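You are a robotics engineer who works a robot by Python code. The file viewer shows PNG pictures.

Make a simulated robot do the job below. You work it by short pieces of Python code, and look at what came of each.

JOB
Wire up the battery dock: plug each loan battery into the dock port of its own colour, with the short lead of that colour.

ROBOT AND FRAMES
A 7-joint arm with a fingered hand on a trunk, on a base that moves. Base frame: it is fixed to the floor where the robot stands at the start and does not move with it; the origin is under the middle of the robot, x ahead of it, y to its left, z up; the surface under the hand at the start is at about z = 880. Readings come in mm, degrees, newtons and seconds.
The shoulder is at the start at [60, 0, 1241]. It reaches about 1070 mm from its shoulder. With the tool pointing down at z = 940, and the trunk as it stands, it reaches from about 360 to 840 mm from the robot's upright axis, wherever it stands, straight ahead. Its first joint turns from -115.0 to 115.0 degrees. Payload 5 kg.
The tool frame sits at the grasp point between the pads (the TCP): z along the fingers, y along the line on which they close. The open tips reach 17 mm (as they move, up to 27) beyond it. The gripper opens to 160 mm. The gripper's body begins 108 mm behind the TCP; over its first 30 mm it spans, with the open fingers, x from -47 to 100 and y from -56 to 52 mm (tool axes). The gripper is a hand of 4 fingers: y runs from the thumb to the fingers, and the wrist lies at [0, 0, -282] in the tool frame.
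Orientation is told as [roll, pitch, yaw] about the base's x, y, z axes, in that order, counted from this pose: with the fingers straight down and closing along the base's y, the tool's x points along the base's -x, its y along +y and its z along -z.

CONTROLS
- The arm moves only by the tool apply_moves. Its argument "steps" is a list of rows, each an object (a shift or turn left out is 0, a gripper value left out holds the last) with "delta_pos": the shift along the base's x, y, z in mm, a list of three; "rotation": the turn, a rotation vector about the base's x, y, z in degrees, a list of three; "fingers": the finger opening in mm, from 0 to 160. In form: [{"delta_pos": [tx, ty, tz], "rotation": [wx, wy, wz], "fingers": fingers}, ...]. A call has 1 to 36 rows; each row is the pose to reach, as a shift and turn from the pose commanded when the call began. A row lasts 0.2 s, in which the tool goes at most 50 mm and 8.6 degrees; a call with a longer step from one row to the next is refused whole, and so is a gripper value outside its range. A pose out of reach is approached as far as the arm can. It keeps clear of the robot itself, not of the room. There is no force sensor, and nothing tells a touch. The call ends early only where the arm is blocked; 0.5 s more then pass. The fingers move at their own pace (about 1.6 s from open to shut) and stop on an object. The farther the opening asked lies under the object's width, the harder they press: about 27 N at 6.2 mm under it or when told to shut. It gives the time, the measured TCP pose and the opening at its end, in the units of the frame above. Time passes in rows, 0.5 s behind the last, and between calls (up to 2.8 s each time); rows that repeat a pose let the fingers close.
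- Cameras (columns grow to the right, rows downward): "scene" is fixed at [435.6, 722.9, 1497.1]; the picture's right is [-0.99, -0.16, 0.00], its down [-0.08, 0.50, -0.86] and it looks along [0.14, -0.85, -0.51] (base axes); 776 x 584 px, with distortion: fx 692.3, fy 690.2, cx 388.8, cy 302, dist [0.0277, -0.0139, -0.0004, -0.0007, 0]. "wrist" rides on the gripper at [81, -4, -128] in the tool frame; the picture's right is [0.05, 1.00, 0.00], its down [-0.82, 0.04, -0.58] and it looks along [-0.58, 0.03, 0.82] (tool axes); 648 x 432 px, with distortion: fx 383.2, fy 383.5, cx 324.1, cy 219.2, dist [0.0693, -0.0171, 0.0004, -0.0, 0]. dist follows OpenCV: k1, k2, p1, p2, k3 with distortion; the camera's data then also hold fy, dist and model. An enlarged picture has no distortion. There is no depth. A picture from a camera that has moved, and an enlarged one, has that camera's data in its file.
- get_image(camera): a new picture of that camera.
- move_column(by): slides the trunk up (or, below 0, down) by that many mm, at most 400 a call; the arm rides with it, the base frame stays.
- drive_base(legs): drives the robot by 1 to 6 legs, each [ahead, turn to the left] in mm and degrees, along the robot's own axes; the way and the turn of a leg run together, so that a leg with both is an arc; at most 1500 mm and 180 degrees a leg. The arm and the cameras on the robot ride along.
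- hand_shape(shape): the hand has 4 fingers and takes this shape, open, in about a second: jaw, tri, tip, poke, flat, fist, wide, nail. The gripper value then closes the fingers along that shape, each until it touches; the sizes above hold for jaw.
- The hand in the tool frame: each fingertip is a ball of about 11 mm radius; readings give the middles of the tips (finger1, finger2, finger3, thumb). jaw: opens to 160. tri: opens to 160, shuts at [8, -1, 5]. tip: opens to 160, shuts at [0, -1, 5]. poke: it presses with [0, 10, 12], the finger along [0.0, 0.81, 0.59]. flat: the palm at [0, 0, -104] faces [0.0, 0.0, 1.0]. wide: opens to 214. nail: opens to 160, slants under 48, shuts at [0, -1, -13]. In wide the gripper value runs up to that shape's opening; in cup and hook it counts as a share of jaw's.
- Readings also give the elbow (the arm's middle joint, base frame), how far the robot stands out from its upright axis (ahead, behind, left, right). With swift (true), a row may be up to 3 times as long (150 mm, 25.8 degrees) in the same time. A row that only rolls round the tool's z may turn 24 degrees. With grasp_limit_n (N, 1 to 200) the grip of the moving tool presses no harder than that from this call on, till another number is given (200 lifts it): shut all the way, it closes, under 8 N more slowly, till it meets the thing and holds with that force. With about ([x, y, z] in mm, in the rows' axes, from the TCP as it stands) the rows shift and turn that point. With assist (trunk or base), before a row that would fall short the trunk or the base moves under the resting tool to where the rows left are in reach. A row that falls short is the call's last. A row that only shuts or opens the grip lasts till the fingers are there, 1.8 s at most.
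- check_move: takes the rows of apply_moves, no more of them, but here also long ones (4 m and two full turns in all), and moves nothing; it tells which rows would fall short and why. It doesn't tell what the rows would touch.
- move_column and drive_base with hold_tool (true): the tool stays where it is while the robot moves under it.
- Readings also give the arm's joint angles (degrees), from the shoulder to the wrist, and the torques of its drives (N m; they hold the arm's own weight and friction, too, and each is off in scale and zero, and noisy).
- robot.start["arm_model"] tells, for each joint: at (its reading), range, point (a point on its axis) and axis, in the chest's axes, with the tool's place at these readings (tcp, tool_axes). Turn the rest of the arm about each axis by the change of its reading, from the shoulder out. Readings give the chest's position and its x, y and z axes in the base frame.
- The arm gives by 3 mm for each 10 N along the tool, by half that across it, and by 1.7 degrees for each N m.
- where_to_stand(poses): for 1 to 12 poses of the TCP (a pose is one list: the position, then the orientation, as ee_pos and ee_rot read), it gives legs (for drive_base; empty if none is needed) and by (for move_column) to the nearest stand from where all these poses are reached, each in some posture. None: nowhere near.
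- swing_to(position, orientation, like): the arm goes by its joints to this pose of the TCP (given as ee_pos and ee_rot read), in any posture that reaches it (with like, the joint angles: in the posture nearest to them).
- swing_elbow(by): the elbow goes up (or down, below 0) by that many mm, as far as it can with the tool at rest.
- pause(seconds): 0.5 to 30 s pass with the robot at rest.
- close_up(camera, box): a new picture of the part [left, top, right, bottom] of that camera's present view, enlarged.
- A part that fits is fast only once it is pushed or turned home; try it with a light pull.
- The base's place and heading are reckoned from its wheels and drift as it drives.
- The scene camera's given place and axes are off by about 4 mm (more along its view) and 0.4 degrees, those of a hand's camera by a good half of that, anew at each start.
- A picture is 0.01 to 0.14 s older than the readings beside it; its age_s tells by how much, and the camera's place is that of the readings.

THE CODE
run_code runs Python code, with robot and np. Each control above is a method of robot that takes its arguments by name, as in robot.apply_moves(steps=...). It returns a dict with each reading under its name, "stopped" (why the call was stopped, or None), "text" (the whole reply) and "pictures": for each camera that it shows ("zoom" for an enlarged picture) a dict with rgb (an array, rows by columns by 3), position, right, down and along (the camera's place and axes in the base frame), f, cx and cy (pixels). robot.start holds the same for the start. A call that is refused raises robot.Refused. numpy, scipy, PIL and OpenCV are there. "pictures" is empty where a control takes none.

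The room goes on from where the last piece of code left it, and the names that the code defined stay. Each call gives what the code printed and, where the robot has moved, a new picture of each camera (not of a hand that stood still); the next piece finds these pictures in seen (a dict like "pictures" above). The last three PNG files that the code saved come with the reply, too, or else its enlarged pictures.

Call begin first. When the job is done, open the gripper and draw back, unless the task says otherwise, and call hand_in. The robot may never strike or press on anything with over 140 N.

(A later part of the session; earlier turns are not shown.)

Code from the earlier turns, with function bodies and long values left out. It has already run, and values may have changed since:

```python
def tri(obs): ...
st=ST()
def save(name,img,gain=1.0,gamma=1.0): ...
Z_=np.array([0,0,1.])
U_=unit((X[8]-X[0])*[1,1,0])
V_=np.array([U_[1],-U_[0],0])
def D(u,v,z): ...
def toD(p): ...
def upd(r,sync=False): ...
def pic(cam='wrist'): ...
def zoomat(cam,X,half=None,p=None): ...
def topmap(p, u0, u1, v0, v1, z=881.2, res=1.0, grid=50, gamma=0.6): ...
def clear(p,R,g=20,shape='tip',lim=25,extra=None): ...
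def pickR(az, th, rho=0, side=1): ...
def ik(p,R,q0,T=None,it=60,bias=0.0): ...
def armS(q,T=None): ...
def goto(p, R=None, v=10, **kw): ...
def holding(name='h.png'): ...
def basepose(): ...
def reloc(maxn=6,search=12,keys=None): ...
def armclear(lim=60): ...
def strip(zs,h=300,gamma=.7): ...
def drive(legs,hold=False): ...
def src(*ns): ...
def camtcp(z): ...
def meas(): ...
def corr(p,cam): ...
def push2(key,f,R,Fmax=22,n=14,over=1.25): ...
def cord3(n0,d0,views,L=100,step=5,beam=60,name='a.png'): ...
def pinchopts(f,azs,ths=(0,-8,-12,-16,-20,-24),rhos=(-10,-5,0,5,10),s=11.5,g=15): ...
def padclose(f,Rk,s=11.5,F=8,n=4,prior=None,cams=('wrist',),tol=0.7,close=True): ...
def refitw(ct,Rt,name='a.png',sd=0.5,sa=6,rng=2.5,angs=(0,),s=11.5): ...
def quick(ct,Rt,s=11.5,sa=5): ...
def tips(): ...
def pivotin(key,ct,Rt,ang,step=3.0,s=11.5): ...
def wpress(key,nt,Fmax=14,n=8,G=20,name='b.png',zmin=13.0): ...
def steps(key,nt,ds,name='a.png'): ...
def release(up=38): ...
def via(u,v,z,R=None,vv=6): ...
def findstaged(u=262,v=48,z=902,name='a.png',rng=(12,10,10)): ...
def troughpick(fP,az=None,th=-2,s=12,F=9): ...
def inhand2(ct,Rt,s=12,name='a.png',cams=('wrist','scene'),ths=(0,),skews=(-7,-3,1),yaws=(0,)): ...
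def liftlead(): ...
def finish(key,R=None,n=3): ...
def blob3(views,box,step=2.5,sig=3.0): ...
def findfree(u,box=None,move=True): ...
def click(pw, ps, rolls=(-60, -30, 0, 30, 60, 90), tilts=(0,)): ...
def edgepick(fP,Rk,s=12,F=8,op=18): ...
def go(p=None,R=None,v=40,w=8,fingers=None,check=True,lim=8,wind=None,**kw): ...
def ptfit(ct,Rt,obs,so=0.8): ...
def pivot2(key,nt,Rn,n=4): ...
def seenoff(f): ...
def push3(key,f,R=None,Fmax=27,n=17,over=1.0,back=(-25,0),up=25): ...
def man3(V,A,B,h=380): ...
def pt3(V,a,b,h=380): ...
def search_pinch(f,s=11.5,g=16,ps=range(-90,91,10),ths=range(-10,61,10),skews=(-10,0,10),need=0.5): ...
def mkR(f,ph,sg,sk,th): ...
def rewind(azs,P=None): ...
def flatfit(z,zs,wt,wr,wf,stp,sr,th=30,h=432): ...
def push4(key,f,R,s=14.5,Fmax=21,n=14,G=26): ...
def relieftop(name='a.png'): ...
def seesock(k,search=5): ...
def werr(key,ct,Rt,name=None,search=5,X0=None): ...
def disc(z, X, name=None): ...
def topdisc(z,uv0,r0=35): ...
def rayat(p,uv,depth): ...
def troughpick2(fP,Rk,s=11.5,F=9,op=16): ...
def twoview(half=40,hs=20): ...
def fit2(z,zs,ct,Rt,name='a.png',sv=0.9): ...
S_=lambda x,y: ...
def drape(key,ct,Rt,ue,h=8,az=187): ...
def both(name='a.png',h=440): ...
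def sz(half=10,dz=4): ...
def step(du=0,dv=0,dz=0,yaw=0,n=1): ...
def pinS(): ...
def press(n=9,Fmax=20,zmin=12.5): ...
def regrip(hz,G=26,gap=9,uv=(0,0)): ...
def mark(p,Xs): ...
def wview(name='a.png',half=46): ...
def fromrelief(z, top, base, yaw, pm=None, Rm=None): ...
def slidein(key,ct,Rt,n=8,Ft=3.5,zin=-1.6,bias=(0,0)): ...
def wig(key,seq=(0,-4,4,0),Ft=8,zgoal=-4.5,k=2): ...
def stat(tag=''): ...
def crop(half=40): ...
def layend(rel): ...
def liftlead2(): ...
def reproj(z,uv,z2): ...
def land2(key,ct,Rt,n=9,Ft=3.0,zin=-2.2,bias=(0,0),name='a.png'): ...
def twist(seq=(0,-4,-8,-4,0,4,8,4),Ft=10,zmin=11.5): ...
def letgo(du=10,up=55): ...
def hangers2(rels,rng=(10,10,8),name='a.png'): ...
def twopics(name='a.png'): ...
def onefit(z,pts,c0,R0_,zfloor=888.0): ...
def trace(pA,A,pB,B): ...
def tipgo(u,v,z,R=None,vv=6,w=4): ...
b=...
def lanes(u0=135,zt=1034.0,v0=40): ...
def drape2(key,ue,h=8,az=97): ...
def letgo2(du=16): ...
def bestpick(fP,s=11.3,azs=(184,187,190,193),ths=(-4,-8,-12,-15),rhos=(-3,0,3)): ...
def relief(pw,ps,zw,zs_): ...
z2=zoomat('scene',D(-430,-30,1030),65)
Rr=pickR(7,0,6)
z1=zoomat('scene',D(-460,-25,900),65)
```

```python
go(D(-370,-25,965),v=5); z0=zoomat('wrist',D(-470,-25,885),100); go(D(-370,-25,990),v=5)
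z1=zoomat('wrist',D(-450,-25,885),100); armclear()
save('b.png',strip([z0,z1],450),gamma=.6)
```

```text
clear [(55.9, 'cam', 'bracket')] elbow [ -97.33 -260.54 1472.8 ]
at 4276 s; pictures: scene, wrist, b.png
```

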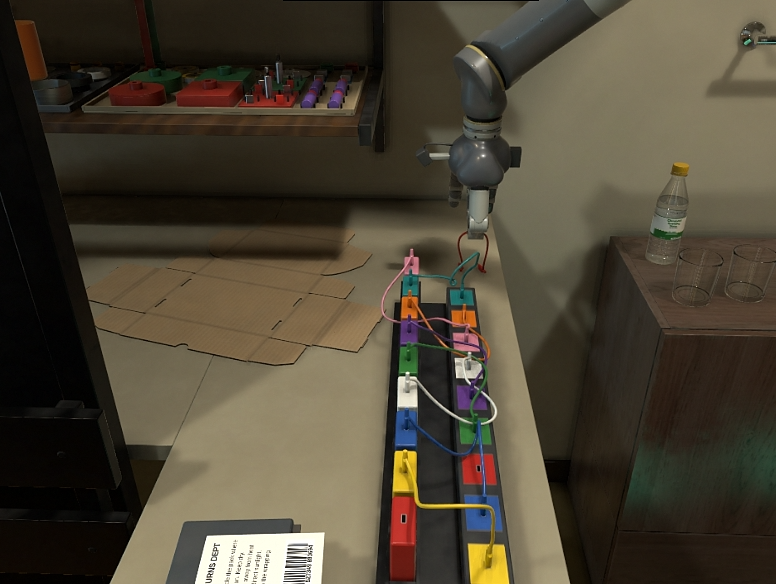

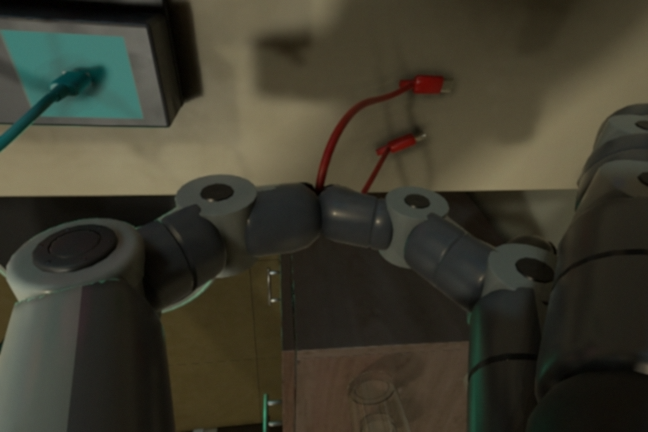

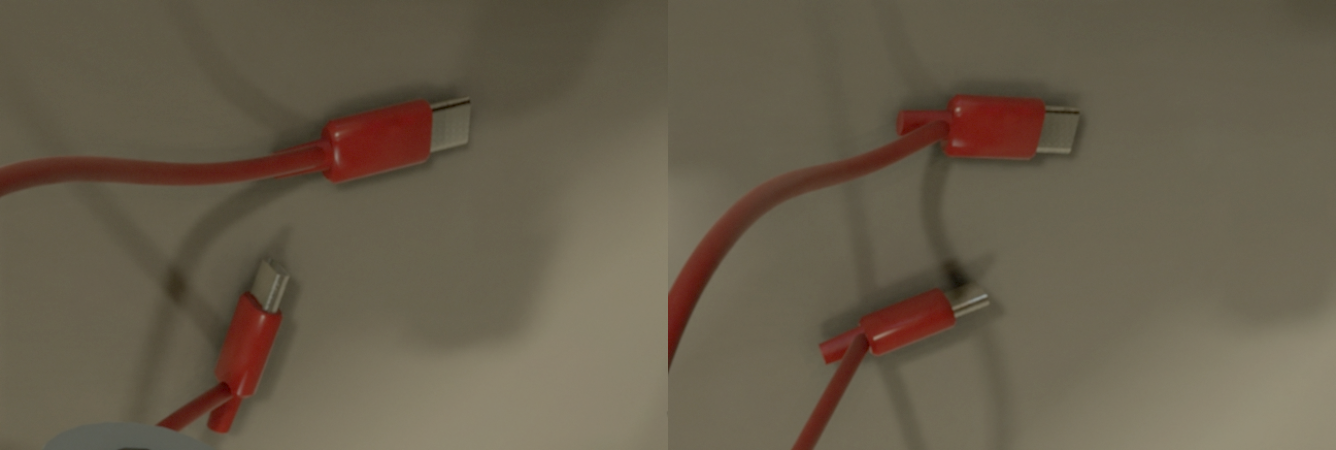

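```python
go(D(-375,-25,1060),v=5); upd(robot.pause(seconds=2))
a=zoomat('scene',D(-375,-25,935),40)
go(D(-470,-25,1090),v=8); upd(robot.pause(seconds=1))
for az in (52,97,142,187): go(None,pickR(az,0,6),w=6)
upd(robot.pause(seconds=3))
b=zoomat('scene',D(-470,-25,965),40); z1=zoomat('wrist',D(-470,-25,960),110); print(st.last['joint angles'],holding(None)); armclear()
save('b.png',strip([a,b,z1],430),gamma=.6)
```

```text
Traceback (most recent call last):
  File "code661", line 4, in <module>
    for az in (52,97,142,187): go(None,pickR(az,0,6),w=6)
                               ~~^^^^^^^^^^^^^^^^^^^^^^^^
  File "code306", line 5, in go
    return _go0(p,R,v,w,fingers,check,lim,wind,**kw)
  File "code47", line 28, in go
    if 'every row is in reach' not in t: raise RuntimeError('check_move: '+t[:600])
                                         ^^^^^^^^^^^^^^^^^^^^^^^^^^^^^^^^^^^^^^^^^^
RuntimeError: check_move: would fall short: row 4, 5, 6, 7, 8 (row 4: the arm is stretched; short by 2.0 mm and 6.0 degrees; no clear posture reaches the last pose from here; it does with the base 100.0 mm ahead and 0.0 to the left; it does with the tool turned by [-9.0, -12.0, -1.0] degrees about the base axes; with assist the robot looks for a place from which the rows are in reach)
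fingertips at the last pose, as now bent (base frame): [[450.0, -382.0, 1100.0], [492.0, -477.0, 1101.0], [511.0, -385.0, 1094.0], [495.0, -495.0, 1102.0]]
at 4297 s; pictures: scene, wrist, 9430_zoom.png
```

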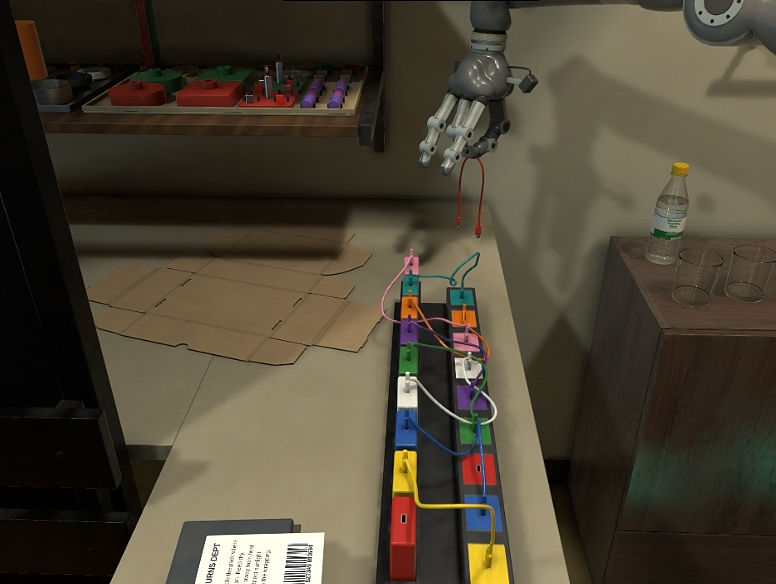

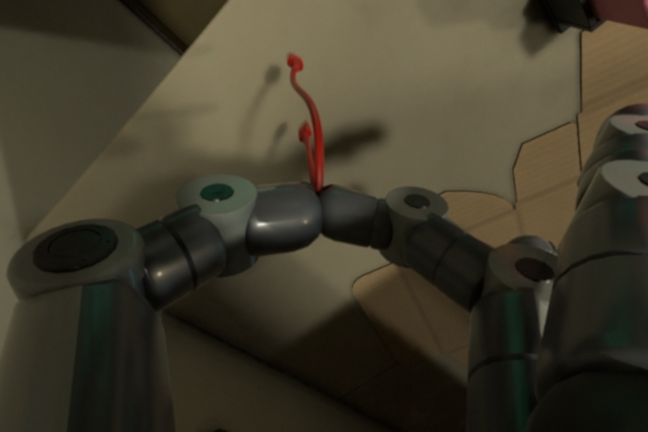

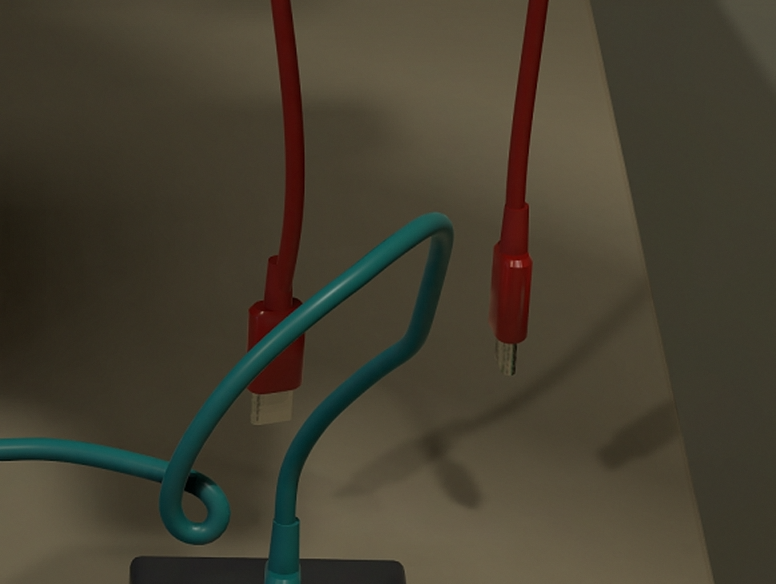

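```python
upd(robot.pause(seconds=2))
b=zoomat('scene',D(-470,-25,965),40); z1=zoomat('wrist',D(-470,-25,960),110); print(st.last['joint angles'],holding(None)); armclear()
save('b.png',strip([b,z1],430),gamma=.6)
q=st.last['joint angles']
for az in (142,160,187):
  for P in [(-460,-75,1030),(-440,-75,1030),(-460,0,890),(-440,0,890),(-420,-10,890)]:
    R=pickR(az,0,3); qq,e=ik(D(*P),R,q); print(az,P,np.round(qq),round(e,4),clear(D(*P),R,10,'nail',30,armS(qq))[:5])
```

```text
cord above tips 1.0
[45.0, 71.8, 7.2, 25.5, -31.8, 100.3, -123.5] 1.0
clear [] elbow [-202.66 -304.94 1378.5 ]
142 (-460, -75, 1030) [  49.   62.    9.   54.  -27.   76. -114.] 0.0004 []
142 (-440, -75, 1030) [  48.   59.    9.   60.  -26.   73. -111.] 0.0 []
142 (-460, 0, 890) [  42.   90.   10.   17.  -32.   86. -115.] 0.0192 [(-0.9, 'outer', 'table'), (9.9, 'thumb', 'table'), (11.6, 'finger', 'table')]
142 (-440, 0, 890) [  42.   85.    8.   28.  -28.   79. -111.] 0.0005 [(-0.9, 'outer', 'table'), (9.9, 'thumb', 'table'), (11.6, 'finger', 'table'), (16.0, 'outer', 'tray')]
142 (-420, -10, 890) [  42.   78.    9.   43.  -26.   70. -106.] 0.0002 [(-0.9, 'outer', 'table'), (1.0, 'outer', 'tray'), (9.9, 'thumb', 'table'), (11.6, 'finger', 'table'), (18.2, 'outer', 'dock')]
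160 (-460, -75, 1030) [  49.   63.   11.   53.  -30.   79. -132.] 0.0005 []
160 (-440, -75, 1030) [  49.   60.   11.   59.  -29.   75. -129.] 0.0 []
160 (-460, 0, 890) [  42.   91.    9.   15.  -32.   87. -134.] 0.0264 [(-0.9, 'outer', 'table'), (9.9, 'thumb', 'table'), (11.6, 'finger', 'table'), (24.4, 'outer', 'tray')]
160 (-440, 0, 890) [  41.   88.   10.   23.  -31.   83. -131.] 0.0009 [(-0.9, 'outer', 'table'), (7.5, 'outer', 'tray'), (9.9, 'thumb', 'table'), (11.6, 'finger', 'table'), (20.0, 'outer', 'dock')]
160 (-420, -10, 890) [  43.   79.   11.   40.  -29.   73. -125.] 0.0001 [(-0.9, 'outer', 'table'), (-0.0, 'outer', 'dock'), (9.9, 'thumb', 'table'), (10.3, 'outer', 'tray'), (11.6, 'finger', 'table')]
187 (-460, -75, 1030) [  50.   64.   14.   50.  -34.   82. -158.] 0.0 []
187 (-440, -75, 1030) [  50.   61.   14.   56.  -34.   78. -155.] 0.0 []
187 (-460, 0, 890) [  42.   92.   11.   14.  -35.   89. -161.] 0.04 [(-0.9, 'outer', 'table'), (9.9, 'thumb', 'table'), (11.6, 'finger', 'table')]
187 (-440, 0, 890) [  40.   93.   11.   12.  -36.   92. -161.] 0.0054 [(-0.9, 'outer', 'table'), (9.9, 'thumb', 'table'), (11.6, 'finger', 'table'), (16.0, 'outer', 'tray'), (22.2, 'outer', 'dock')]
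187 (-420, -10, 890) [  43.   81.   13.   37.  -34.   77. -152.] 0.0001 [(-0.9, 'outer', 'table'), (0.9, 'outer', 'tray'), (8.3, 'outer', 'dock'), (9.9, 'thumb', 'table'), (11.6, 'finger', 'table')]
at 4299 s; pictures: scene, wrist, b.png
```

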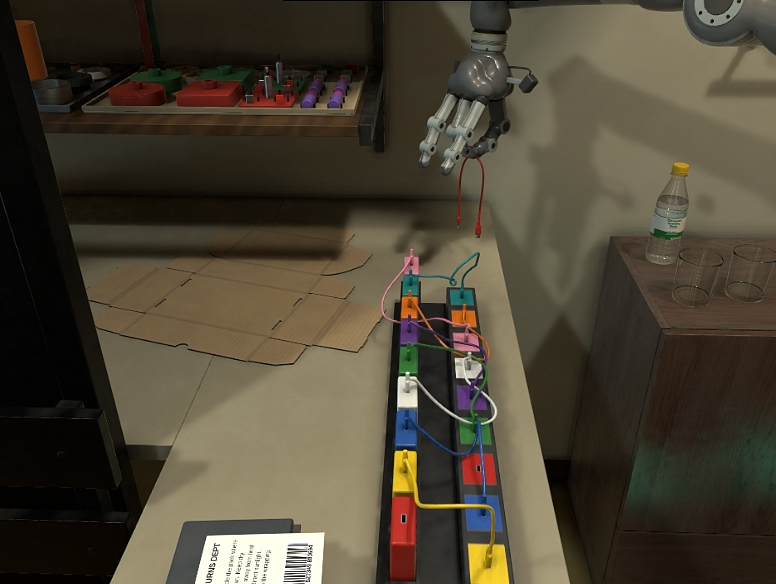

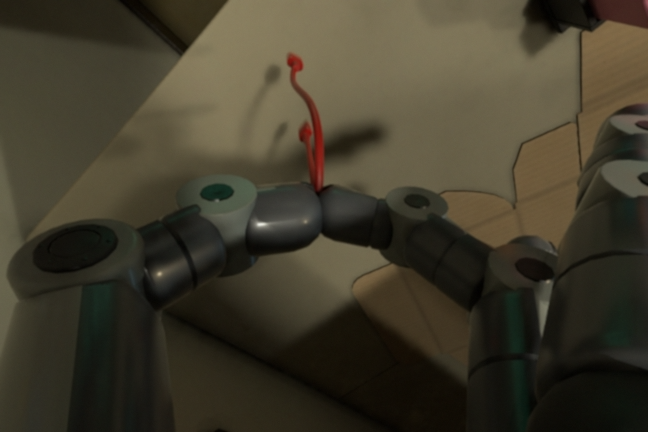

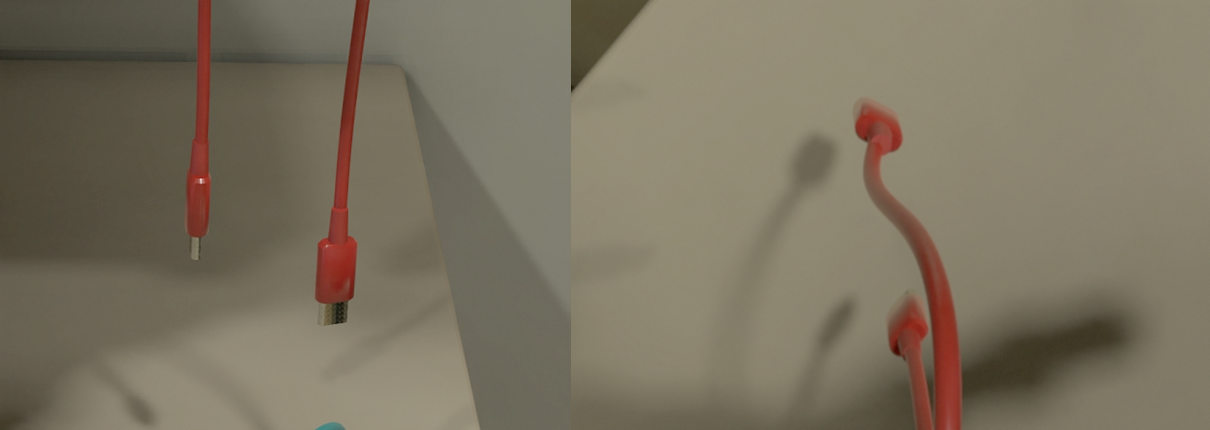

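```python
r=drive([[140,0]],hold=True); st.p,st.R=meas(); print(basepose(),toD(st.p))
go(D(-500,-50,1080),pickR(165,0,4),w=5,v=8); go(D(-520,-82,1070),pickR(187,0,4),w=5,v=8); upd(robot.pause(seconds=3))
b=zoomat('scene',D(-520,-82,945),40); z1=zoomat('wrist',D(-520,-82,940),110); print(st.last['joint angles'],holding(None)); armclear()
save('b.png',strip([b,z1],430),gamma=.6)
```

```text
drive None base (u,v),heading (array([  80.4 , -472.97]), np.float64(-5.044033831181529)) tool [-469.25  -17.61 1088.1 ] err [ 7.25  1.65 -1.9 ]
(array([  80.4 , -472.97]), np.float64(-5.044033831181529)) [-469.25  -17.61 1088.1 ]
cord above tips 1.0
[66.5, 53.7, 18.3, 65.1, -36.0, 78.9, -166.6] 1.0
clear [] elbow [-234.18 -292.12 1494.7 ]
at 4312 s; pictures: scene, wrist, b.png
```

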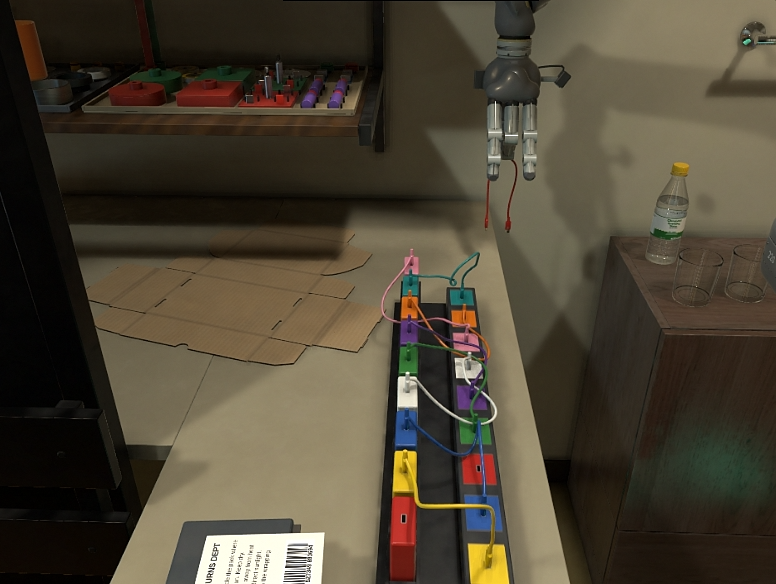

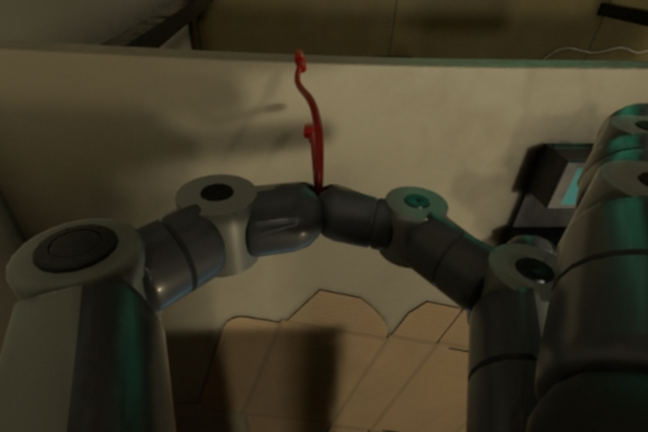

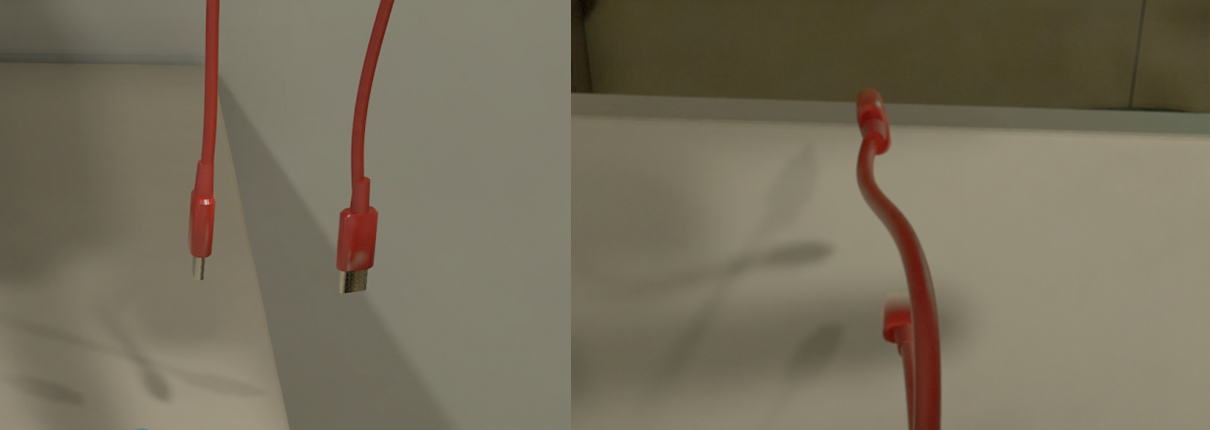

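```python
pm=meas()[0]
for n,ps,pw_ in (('A',(357,238),(302,122)),('B',(202,226),(328,318))):
    X,e=tri([(b,ps[0]*584/430,ps[1]*584/430),(z1,pw_[0]*432/430,pw_[1]*432/430)]); print(n,toD(X),toD(X)-toD(pm),e)
m=topmap(pic('wrist'),-620,-280,-120,120,res=0.6,grid=20); save('a.png',m,gamma=1)
```

```text
A [-524.43 -101.76  936.11] [  -6.22  -18.74 -136.46] [0.84, 0.84]
B [-517.81  -58.61  942.09] [   0.39   24.4  -130.49] [0.8, 0.8]
at 4312 s; pictures: a.png
```

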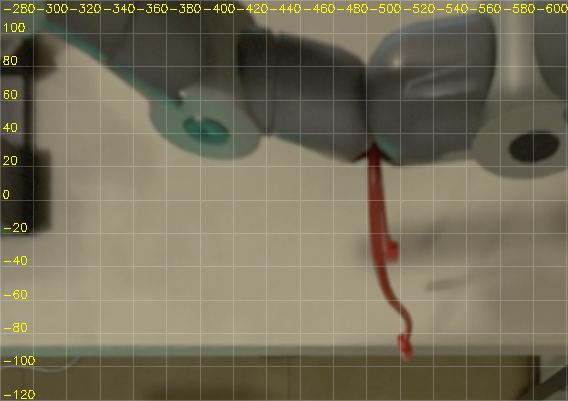

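```python
Rl=pickR(182,0,4)
goto(D(-530,-87,1050),Rl,v=6); upd(robot.pause(seconds=1.5)); goto(D(-530,-87,1027),Rl,v=4)
go(st.p+U_*20-Z_*14,v=5); go(st.p+U_*30-Z_*22,v=5); upd(robot.pause(seconds=1))
b=zoomat('scene',D(-500,-82,890),50); z1=zoomat('wrist',D(-500,-75,890),130); print(toD(meas()[0]),st.last['joint angles']); armclear()
save('b.png',strip([b,z1],500),gamma=.6)
```

```text
[-481.01  -88.08  992.37] [66.6, 54.8, 17.8, 76.3, -32.2, 63.8, -154.1]
clear [] elbow [-245.55 -292.22 1487.2 ]
at 4324 s; pictures: scene, wrist, b.png
```

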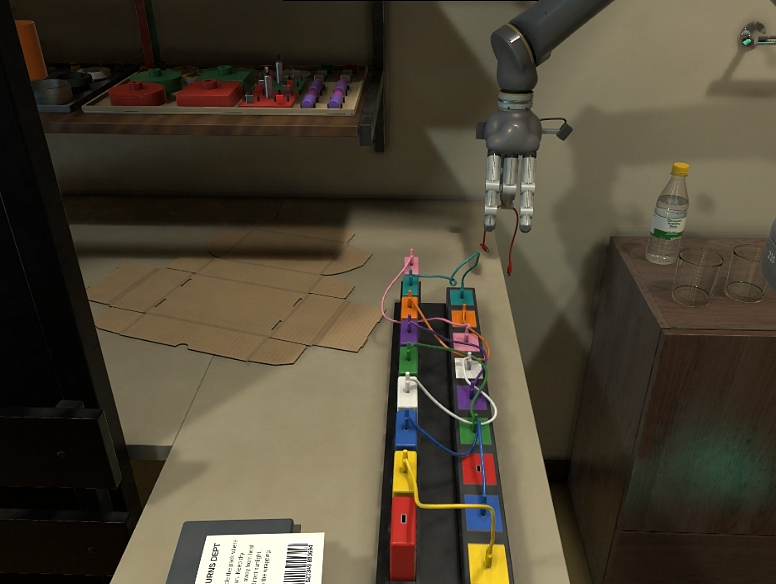

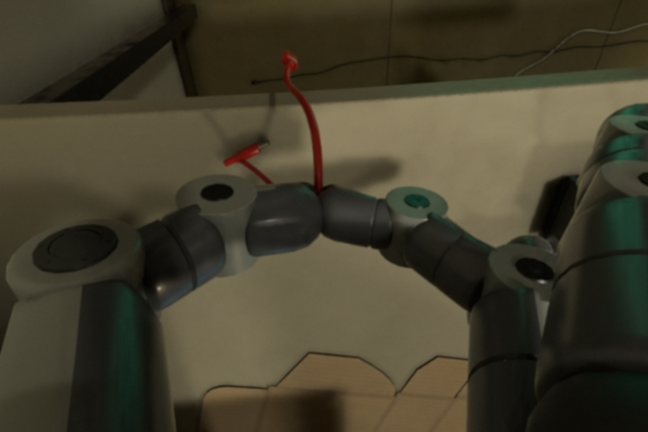

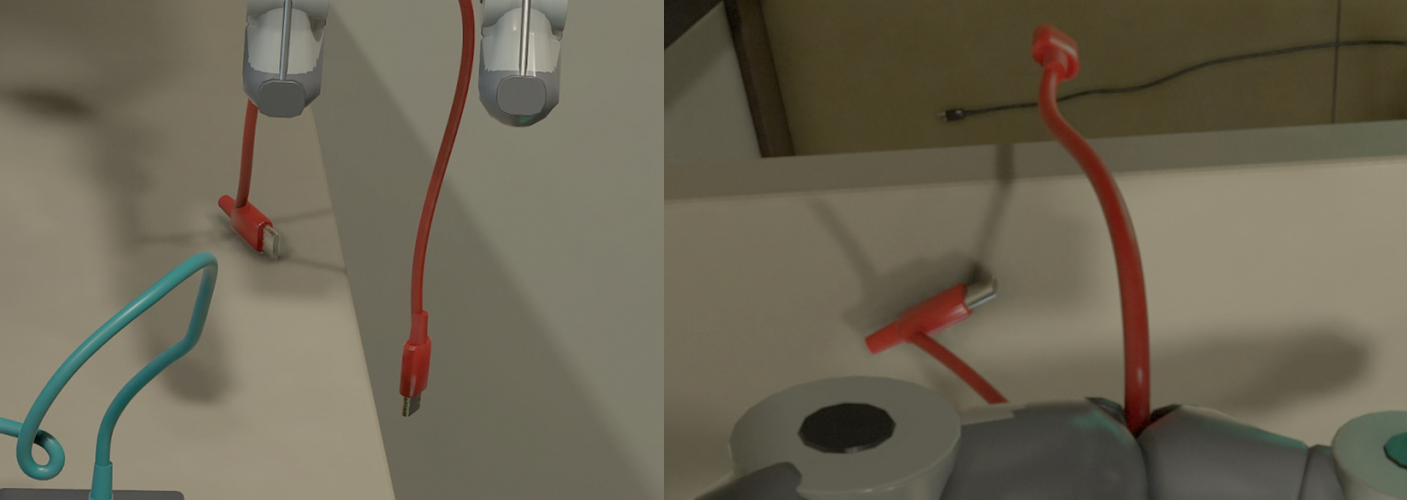

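```python
ims=[]
for i in range(4):
    ims.append((zoomat('scene',D(-488,-105,858),22),zoomat('wrist',D(-488,-105,858),30))); upd(robot.pause(seconds=3))
save('b.png',np.vstack([strip([i[0] for i in ims],300)[:, :1590],strip([i[1] for i in ims],265)[:, :1590]]),gamma=.6)
```

```text
Traceback (most recent call last):
  File "code666", line 4, in <module>
    save('b.png',np.vstack([strip([i[0] for i in ims],300)[:, :1590],strip([i[1] for i in ims],265)[:, :1590]]),gamma=.6)
                 ~~~~~~~~~^^^^^^^^^^^^^^^^^^^^^^^^^^^^^^^^^^^^^^^^^^^^^^^^^^^^^^^^^^^^^^^^^^^^^^^^^^^^^^^^^^^^^
ValueError: all the input array dimensions except for the concatenation axis must match exactly, but along dimension 1, the array at index 0 has size 1590 and the array at index 1 has size 1572
at 4336 s; pictures: scene, wrist, 9497_zoom.png, 9499_zoom.png, 9501_zoom.png
```

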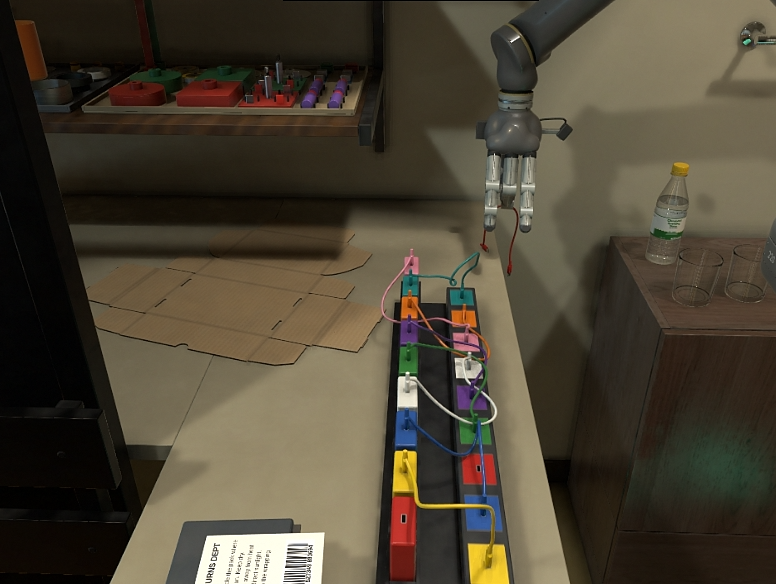

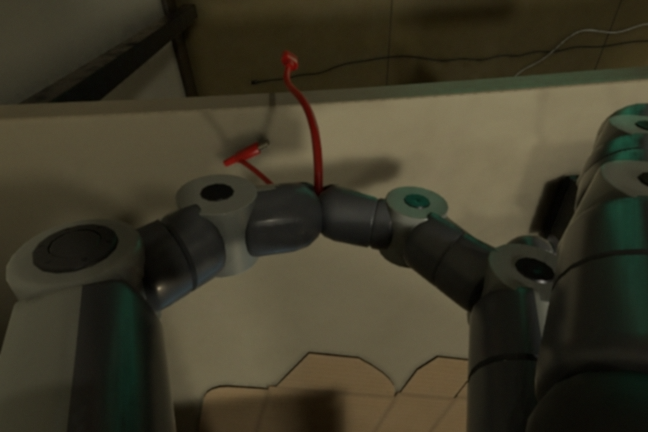

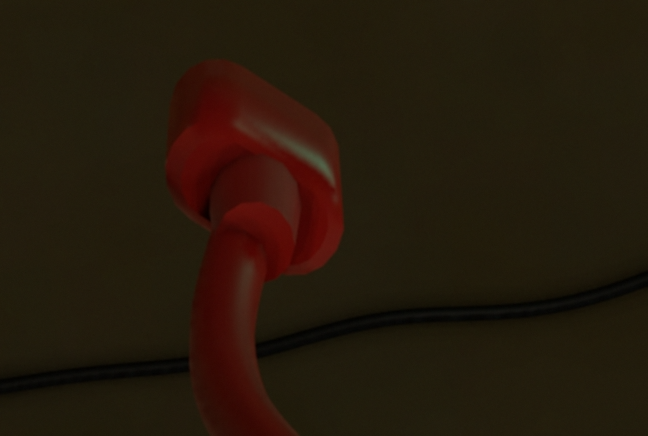

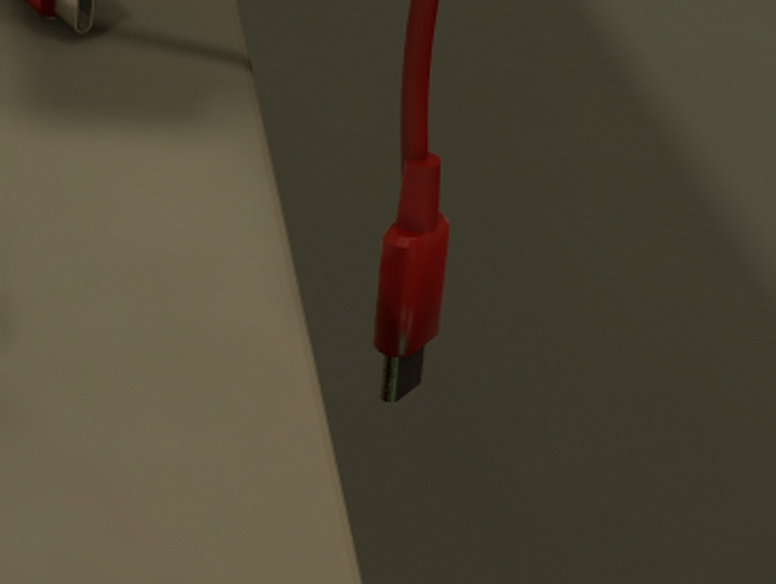

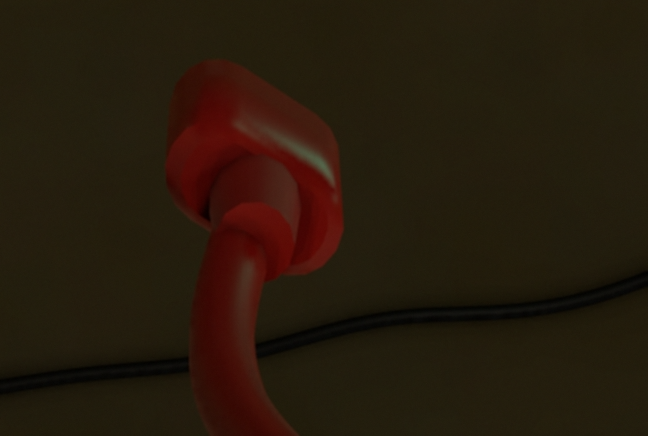

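```python
goto(D(-472,-65,982),Rl,v=4); go(st.p+U_*7+V_*25-Z_*15,v=4); go(st.p+U_*5+V_*25-Z_*25,v=4); upd(robot.pause(seconds=1))
b=zoomat('scene',D(-470,-70,890),50); z1=zoomat('wrist',D(-480,-75,885),160); print(toD(meas()[0]),st.last['joint angles']); armclear()
save('b.png',strip([b,z1],500),gamma=.6)
```

```text
[-459.97  -14.22  940.19] [59.1, 62.7, 17.1, 68.9, -32.6, 62.9, -148.1]
clear [(48.6, 'outer', 'dock'), (51.1, 'outer', 'table')] elbow [-245.47 -242.53 1440.4 ]
at 4344 s; pictures: scene, wrist, b.png
```

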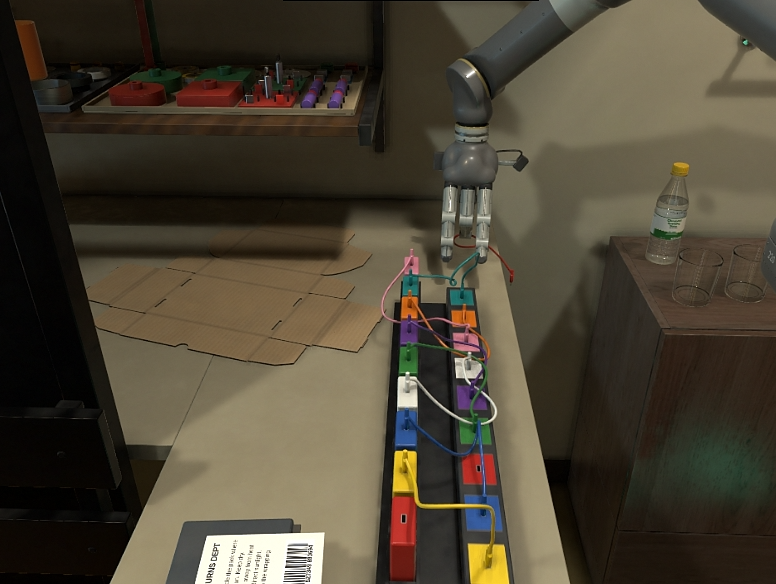

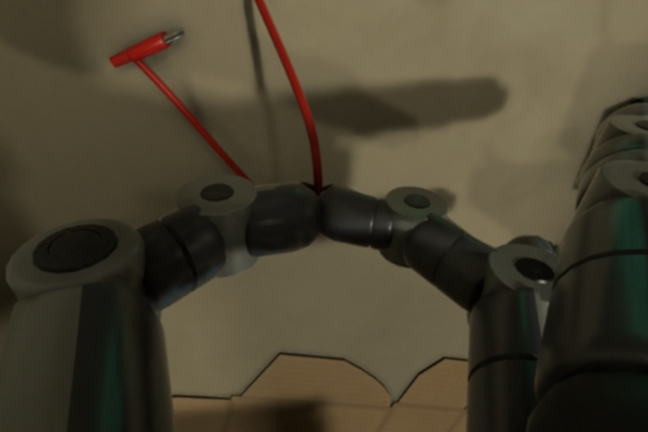

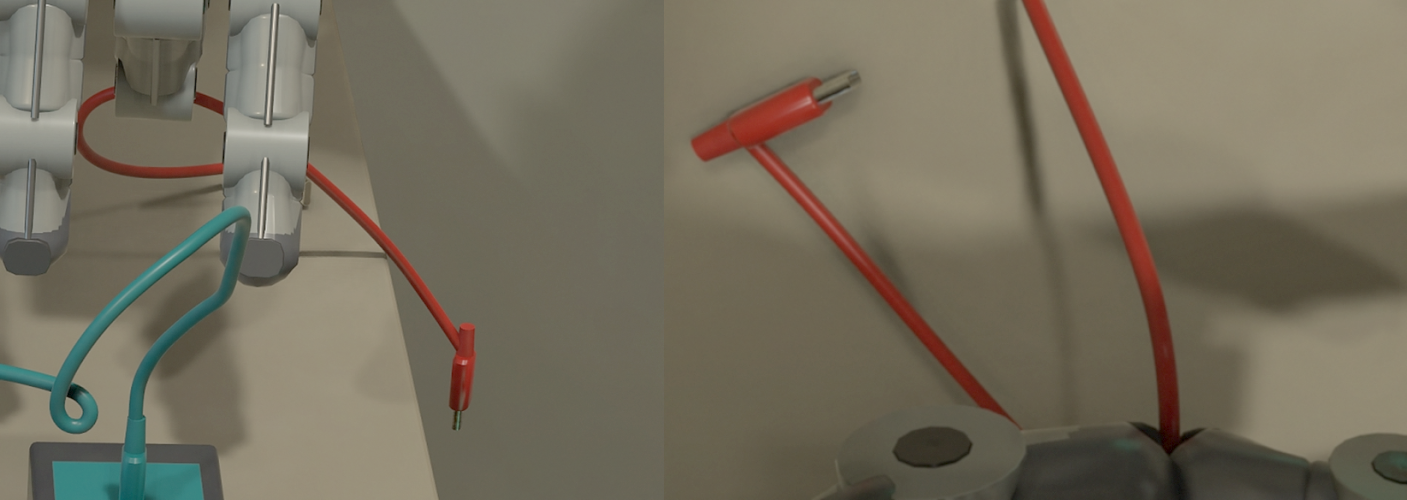

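```python
ims=[]
for d in ((0,10,-15),(0,8,-15),(0,4,-10)):
    go(st.p+d[0]*U_+d[1]*V_+d[2]*Z_,v=4,lim=3); upd(robot.pause(seconds=1)); ims.append(zoomat('scene',D(-475,-105,870),28))
print(toD(meas()[0]),st.last['joint angles']); armclear()
save('b.png',strip(ims,400),gamma=.6)
```

```text
[-459.47    6.63  900.15] [56.8, 68.4, 16.6, 63.6, -32.8, 62.1, -146.9]
clear [(11.0, 'outer', 'table'), (20.0, 'thumb', 'table'), (21.6, 'finger', 'table'), (39.5, 'outer', 'dock'), (40.3, 'outer', 'tray')] elbow [-250.09 -225.57 1401.3 ]
at 4352 s; pictures: scene, wrist, b.png
```

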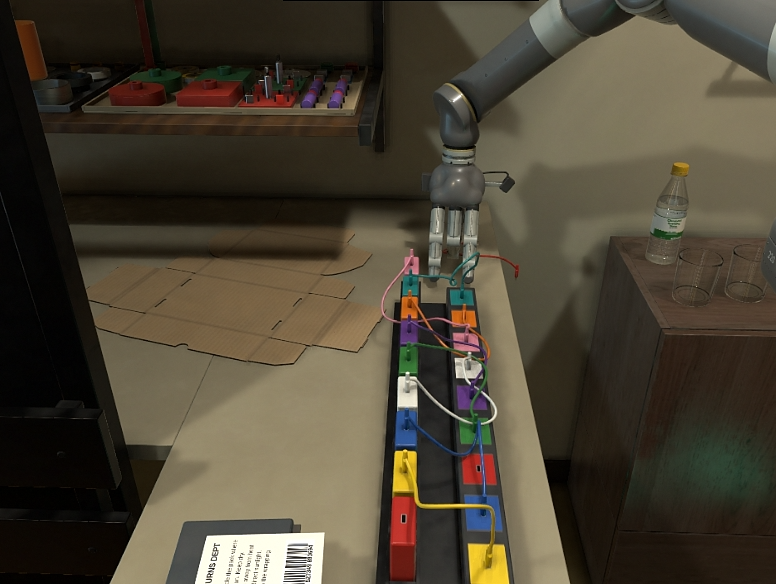

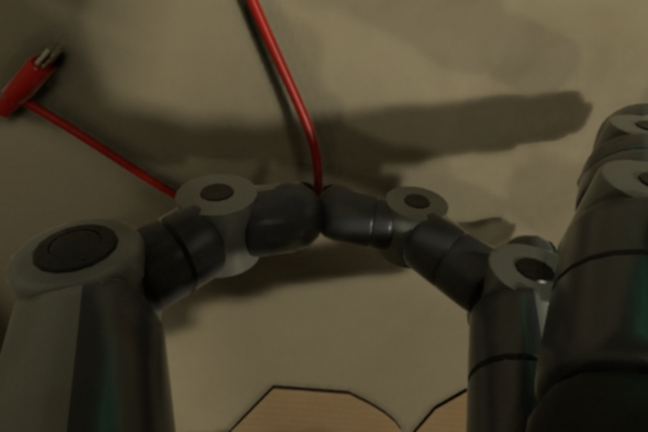

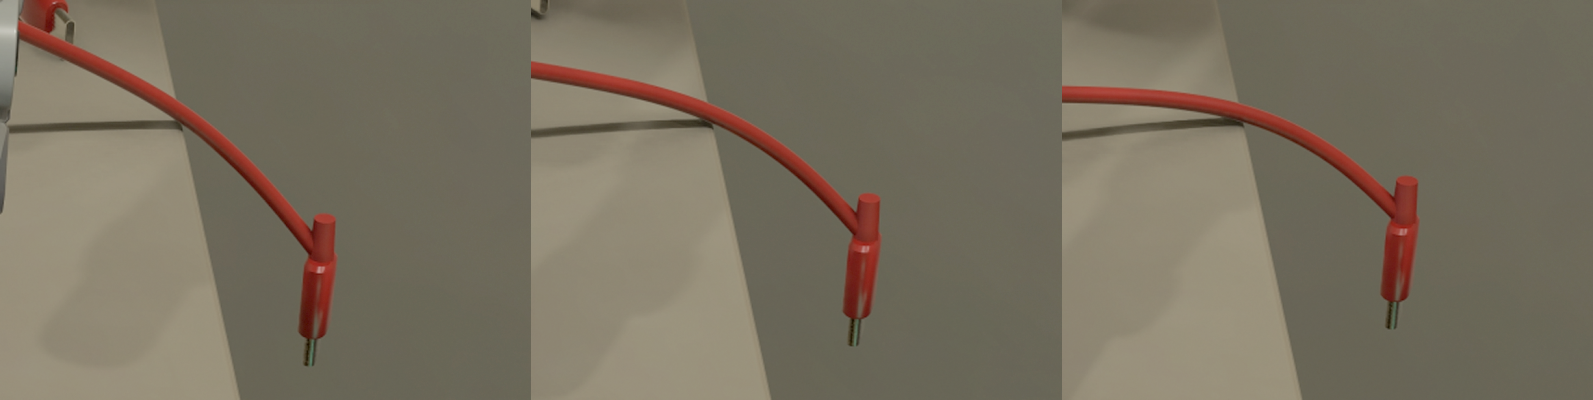

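```python
Rl=pickR(182,0,0)
go(st.p+Z_*20,v=4,lim=3); go(D(-515,18,980),Rl,v=6); go(D(-545,18,992),v=5); upd(robot.pause(seconds=0.5)); a=pic('wrist')
go(D(-500,5,980),v=6); go(D(-440,-15,970),v=6); upd(robot.pause(seconds=0.5)); b=pic('wrist')
print(toD(meas()[0]),st.last['joint angles']); armclear()
save('b.png',strip([a,b],432),gamma=.6)
```

```text
[-439.66  -15.01  971.71] [57.2, 55.2, 15.6, 78.6, -32.4, 57.0, -141.7]
clear [(51.8, 'outer', 'dock')] elbow [-217.3  -242.97 1487.5 ]
at 4366 s; pictures: scene, wrist, b.png
```

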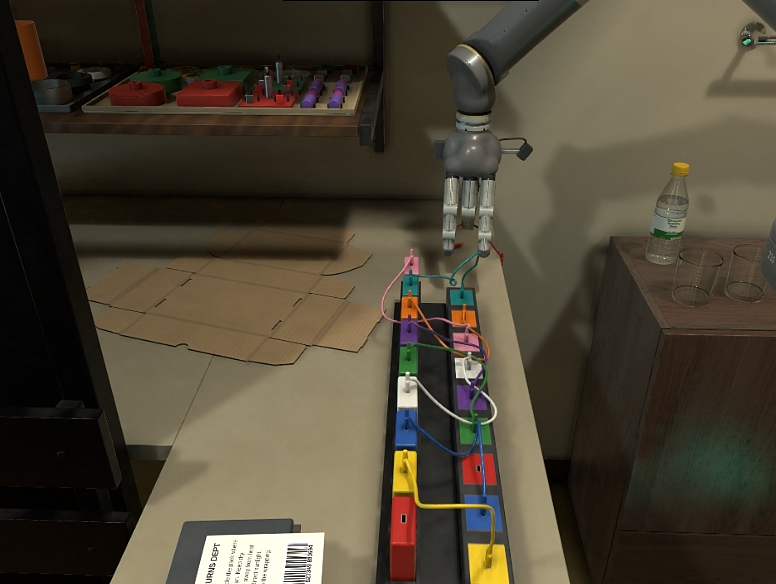

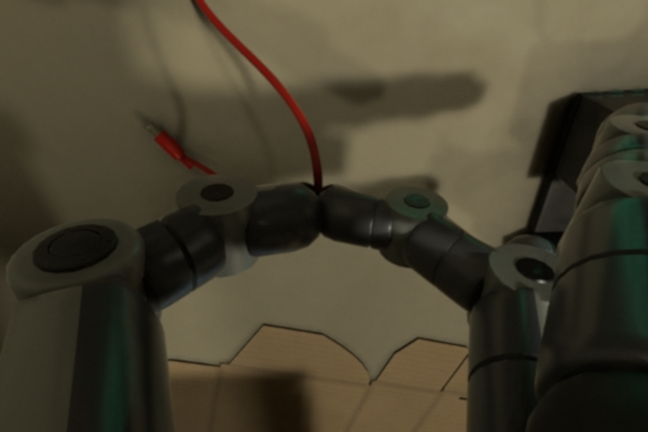

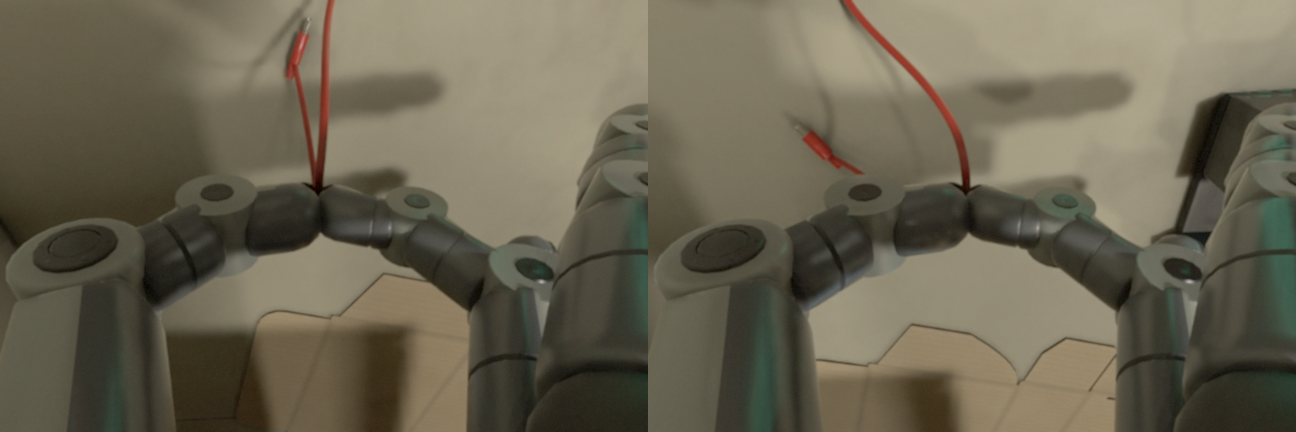

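```python
b=zoomat('scene',D(-490,-70,890),45); save('b.png',b['rgb'],gamma=.6)
```

```text
at 4366 s; pictures: b.png
```

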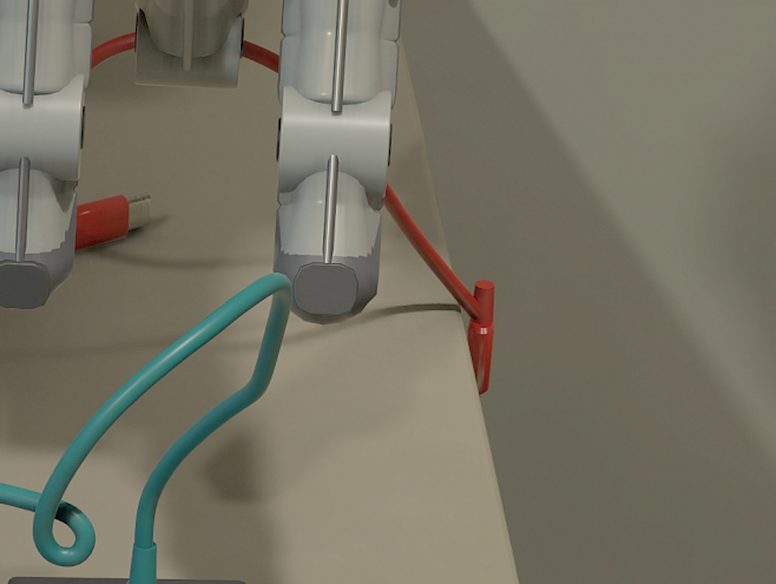

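```python
go(D(-520,20,1005),v=5); go(D(-545,25,1012),v=4); upd(robot.pause(seconds=0.5)); a=zoomat('scene',D(-520,-50,890),45); b=pic('wrist')
print(toD(meas()[0]),st.last['joint angles']); armclear()
save('b.png',strip([a,b],432),gamma=.6)
```

```text
[-544.14   22.65 1012.77] [54.4, 70.2, 13.4, 40.3, -37.6, 83.9, -159.5]
clear [] elbow [-245.43 -212.8  1389.4 ]
at 4375 s; pictures: scene, wrist, b.png
```

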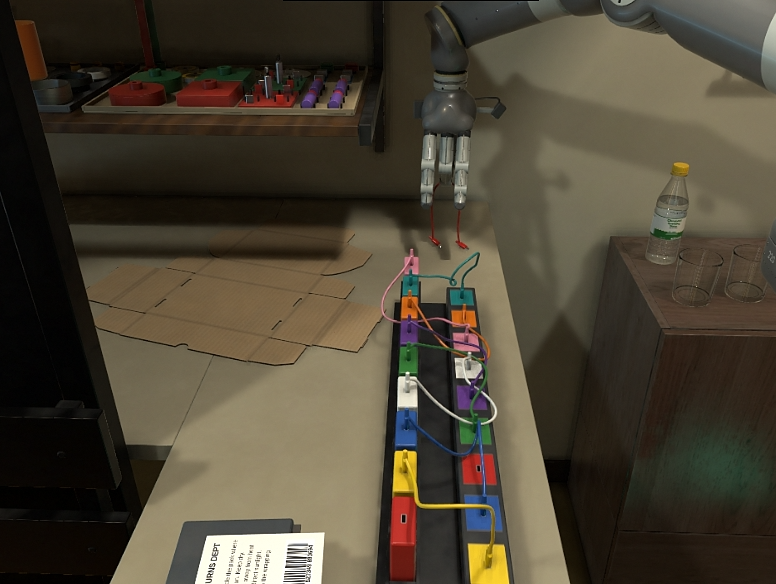

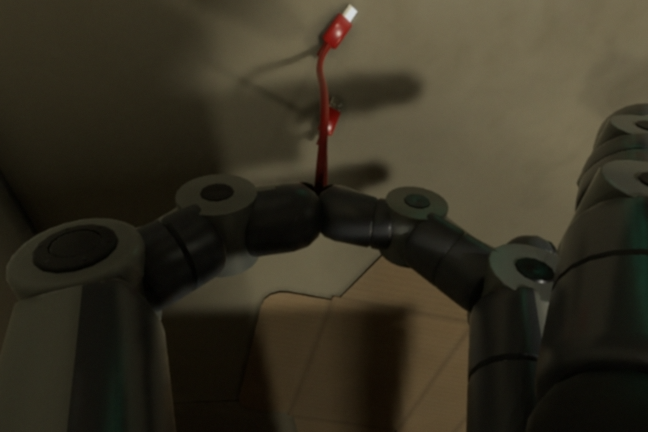

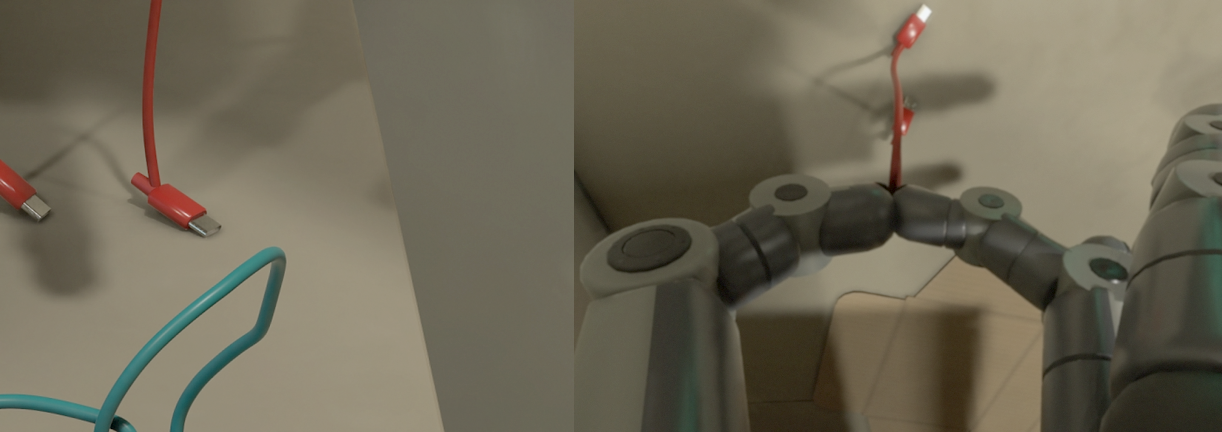

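```python
go(D(-500,10,1002),v=5); go(D(-450,5,1000),v=5); go(D(-430,5,1003),v=4); upd(robot.pause(seconds=0.5)); a=pic('wrist')
go(D(-430,5,1015),v=2); b=zoomat('scene',D(-450,-15,890),45)
print(toD(meas()[0]),st.last['joint angles']); armclear()
save('b.png',strip([a,b],432),gamma=.6)
```

```text
[-429.88    3.11 1016.52] [56.3, 51.9, 17.3, 77.9, -33.9, 62.0, -141.6]
clear [(51.0, 'outer', 'bats')] elbow [-207.53 -243.77 1503.1 ]
at 4386 s; pictures: scene, wrist, b.png
```

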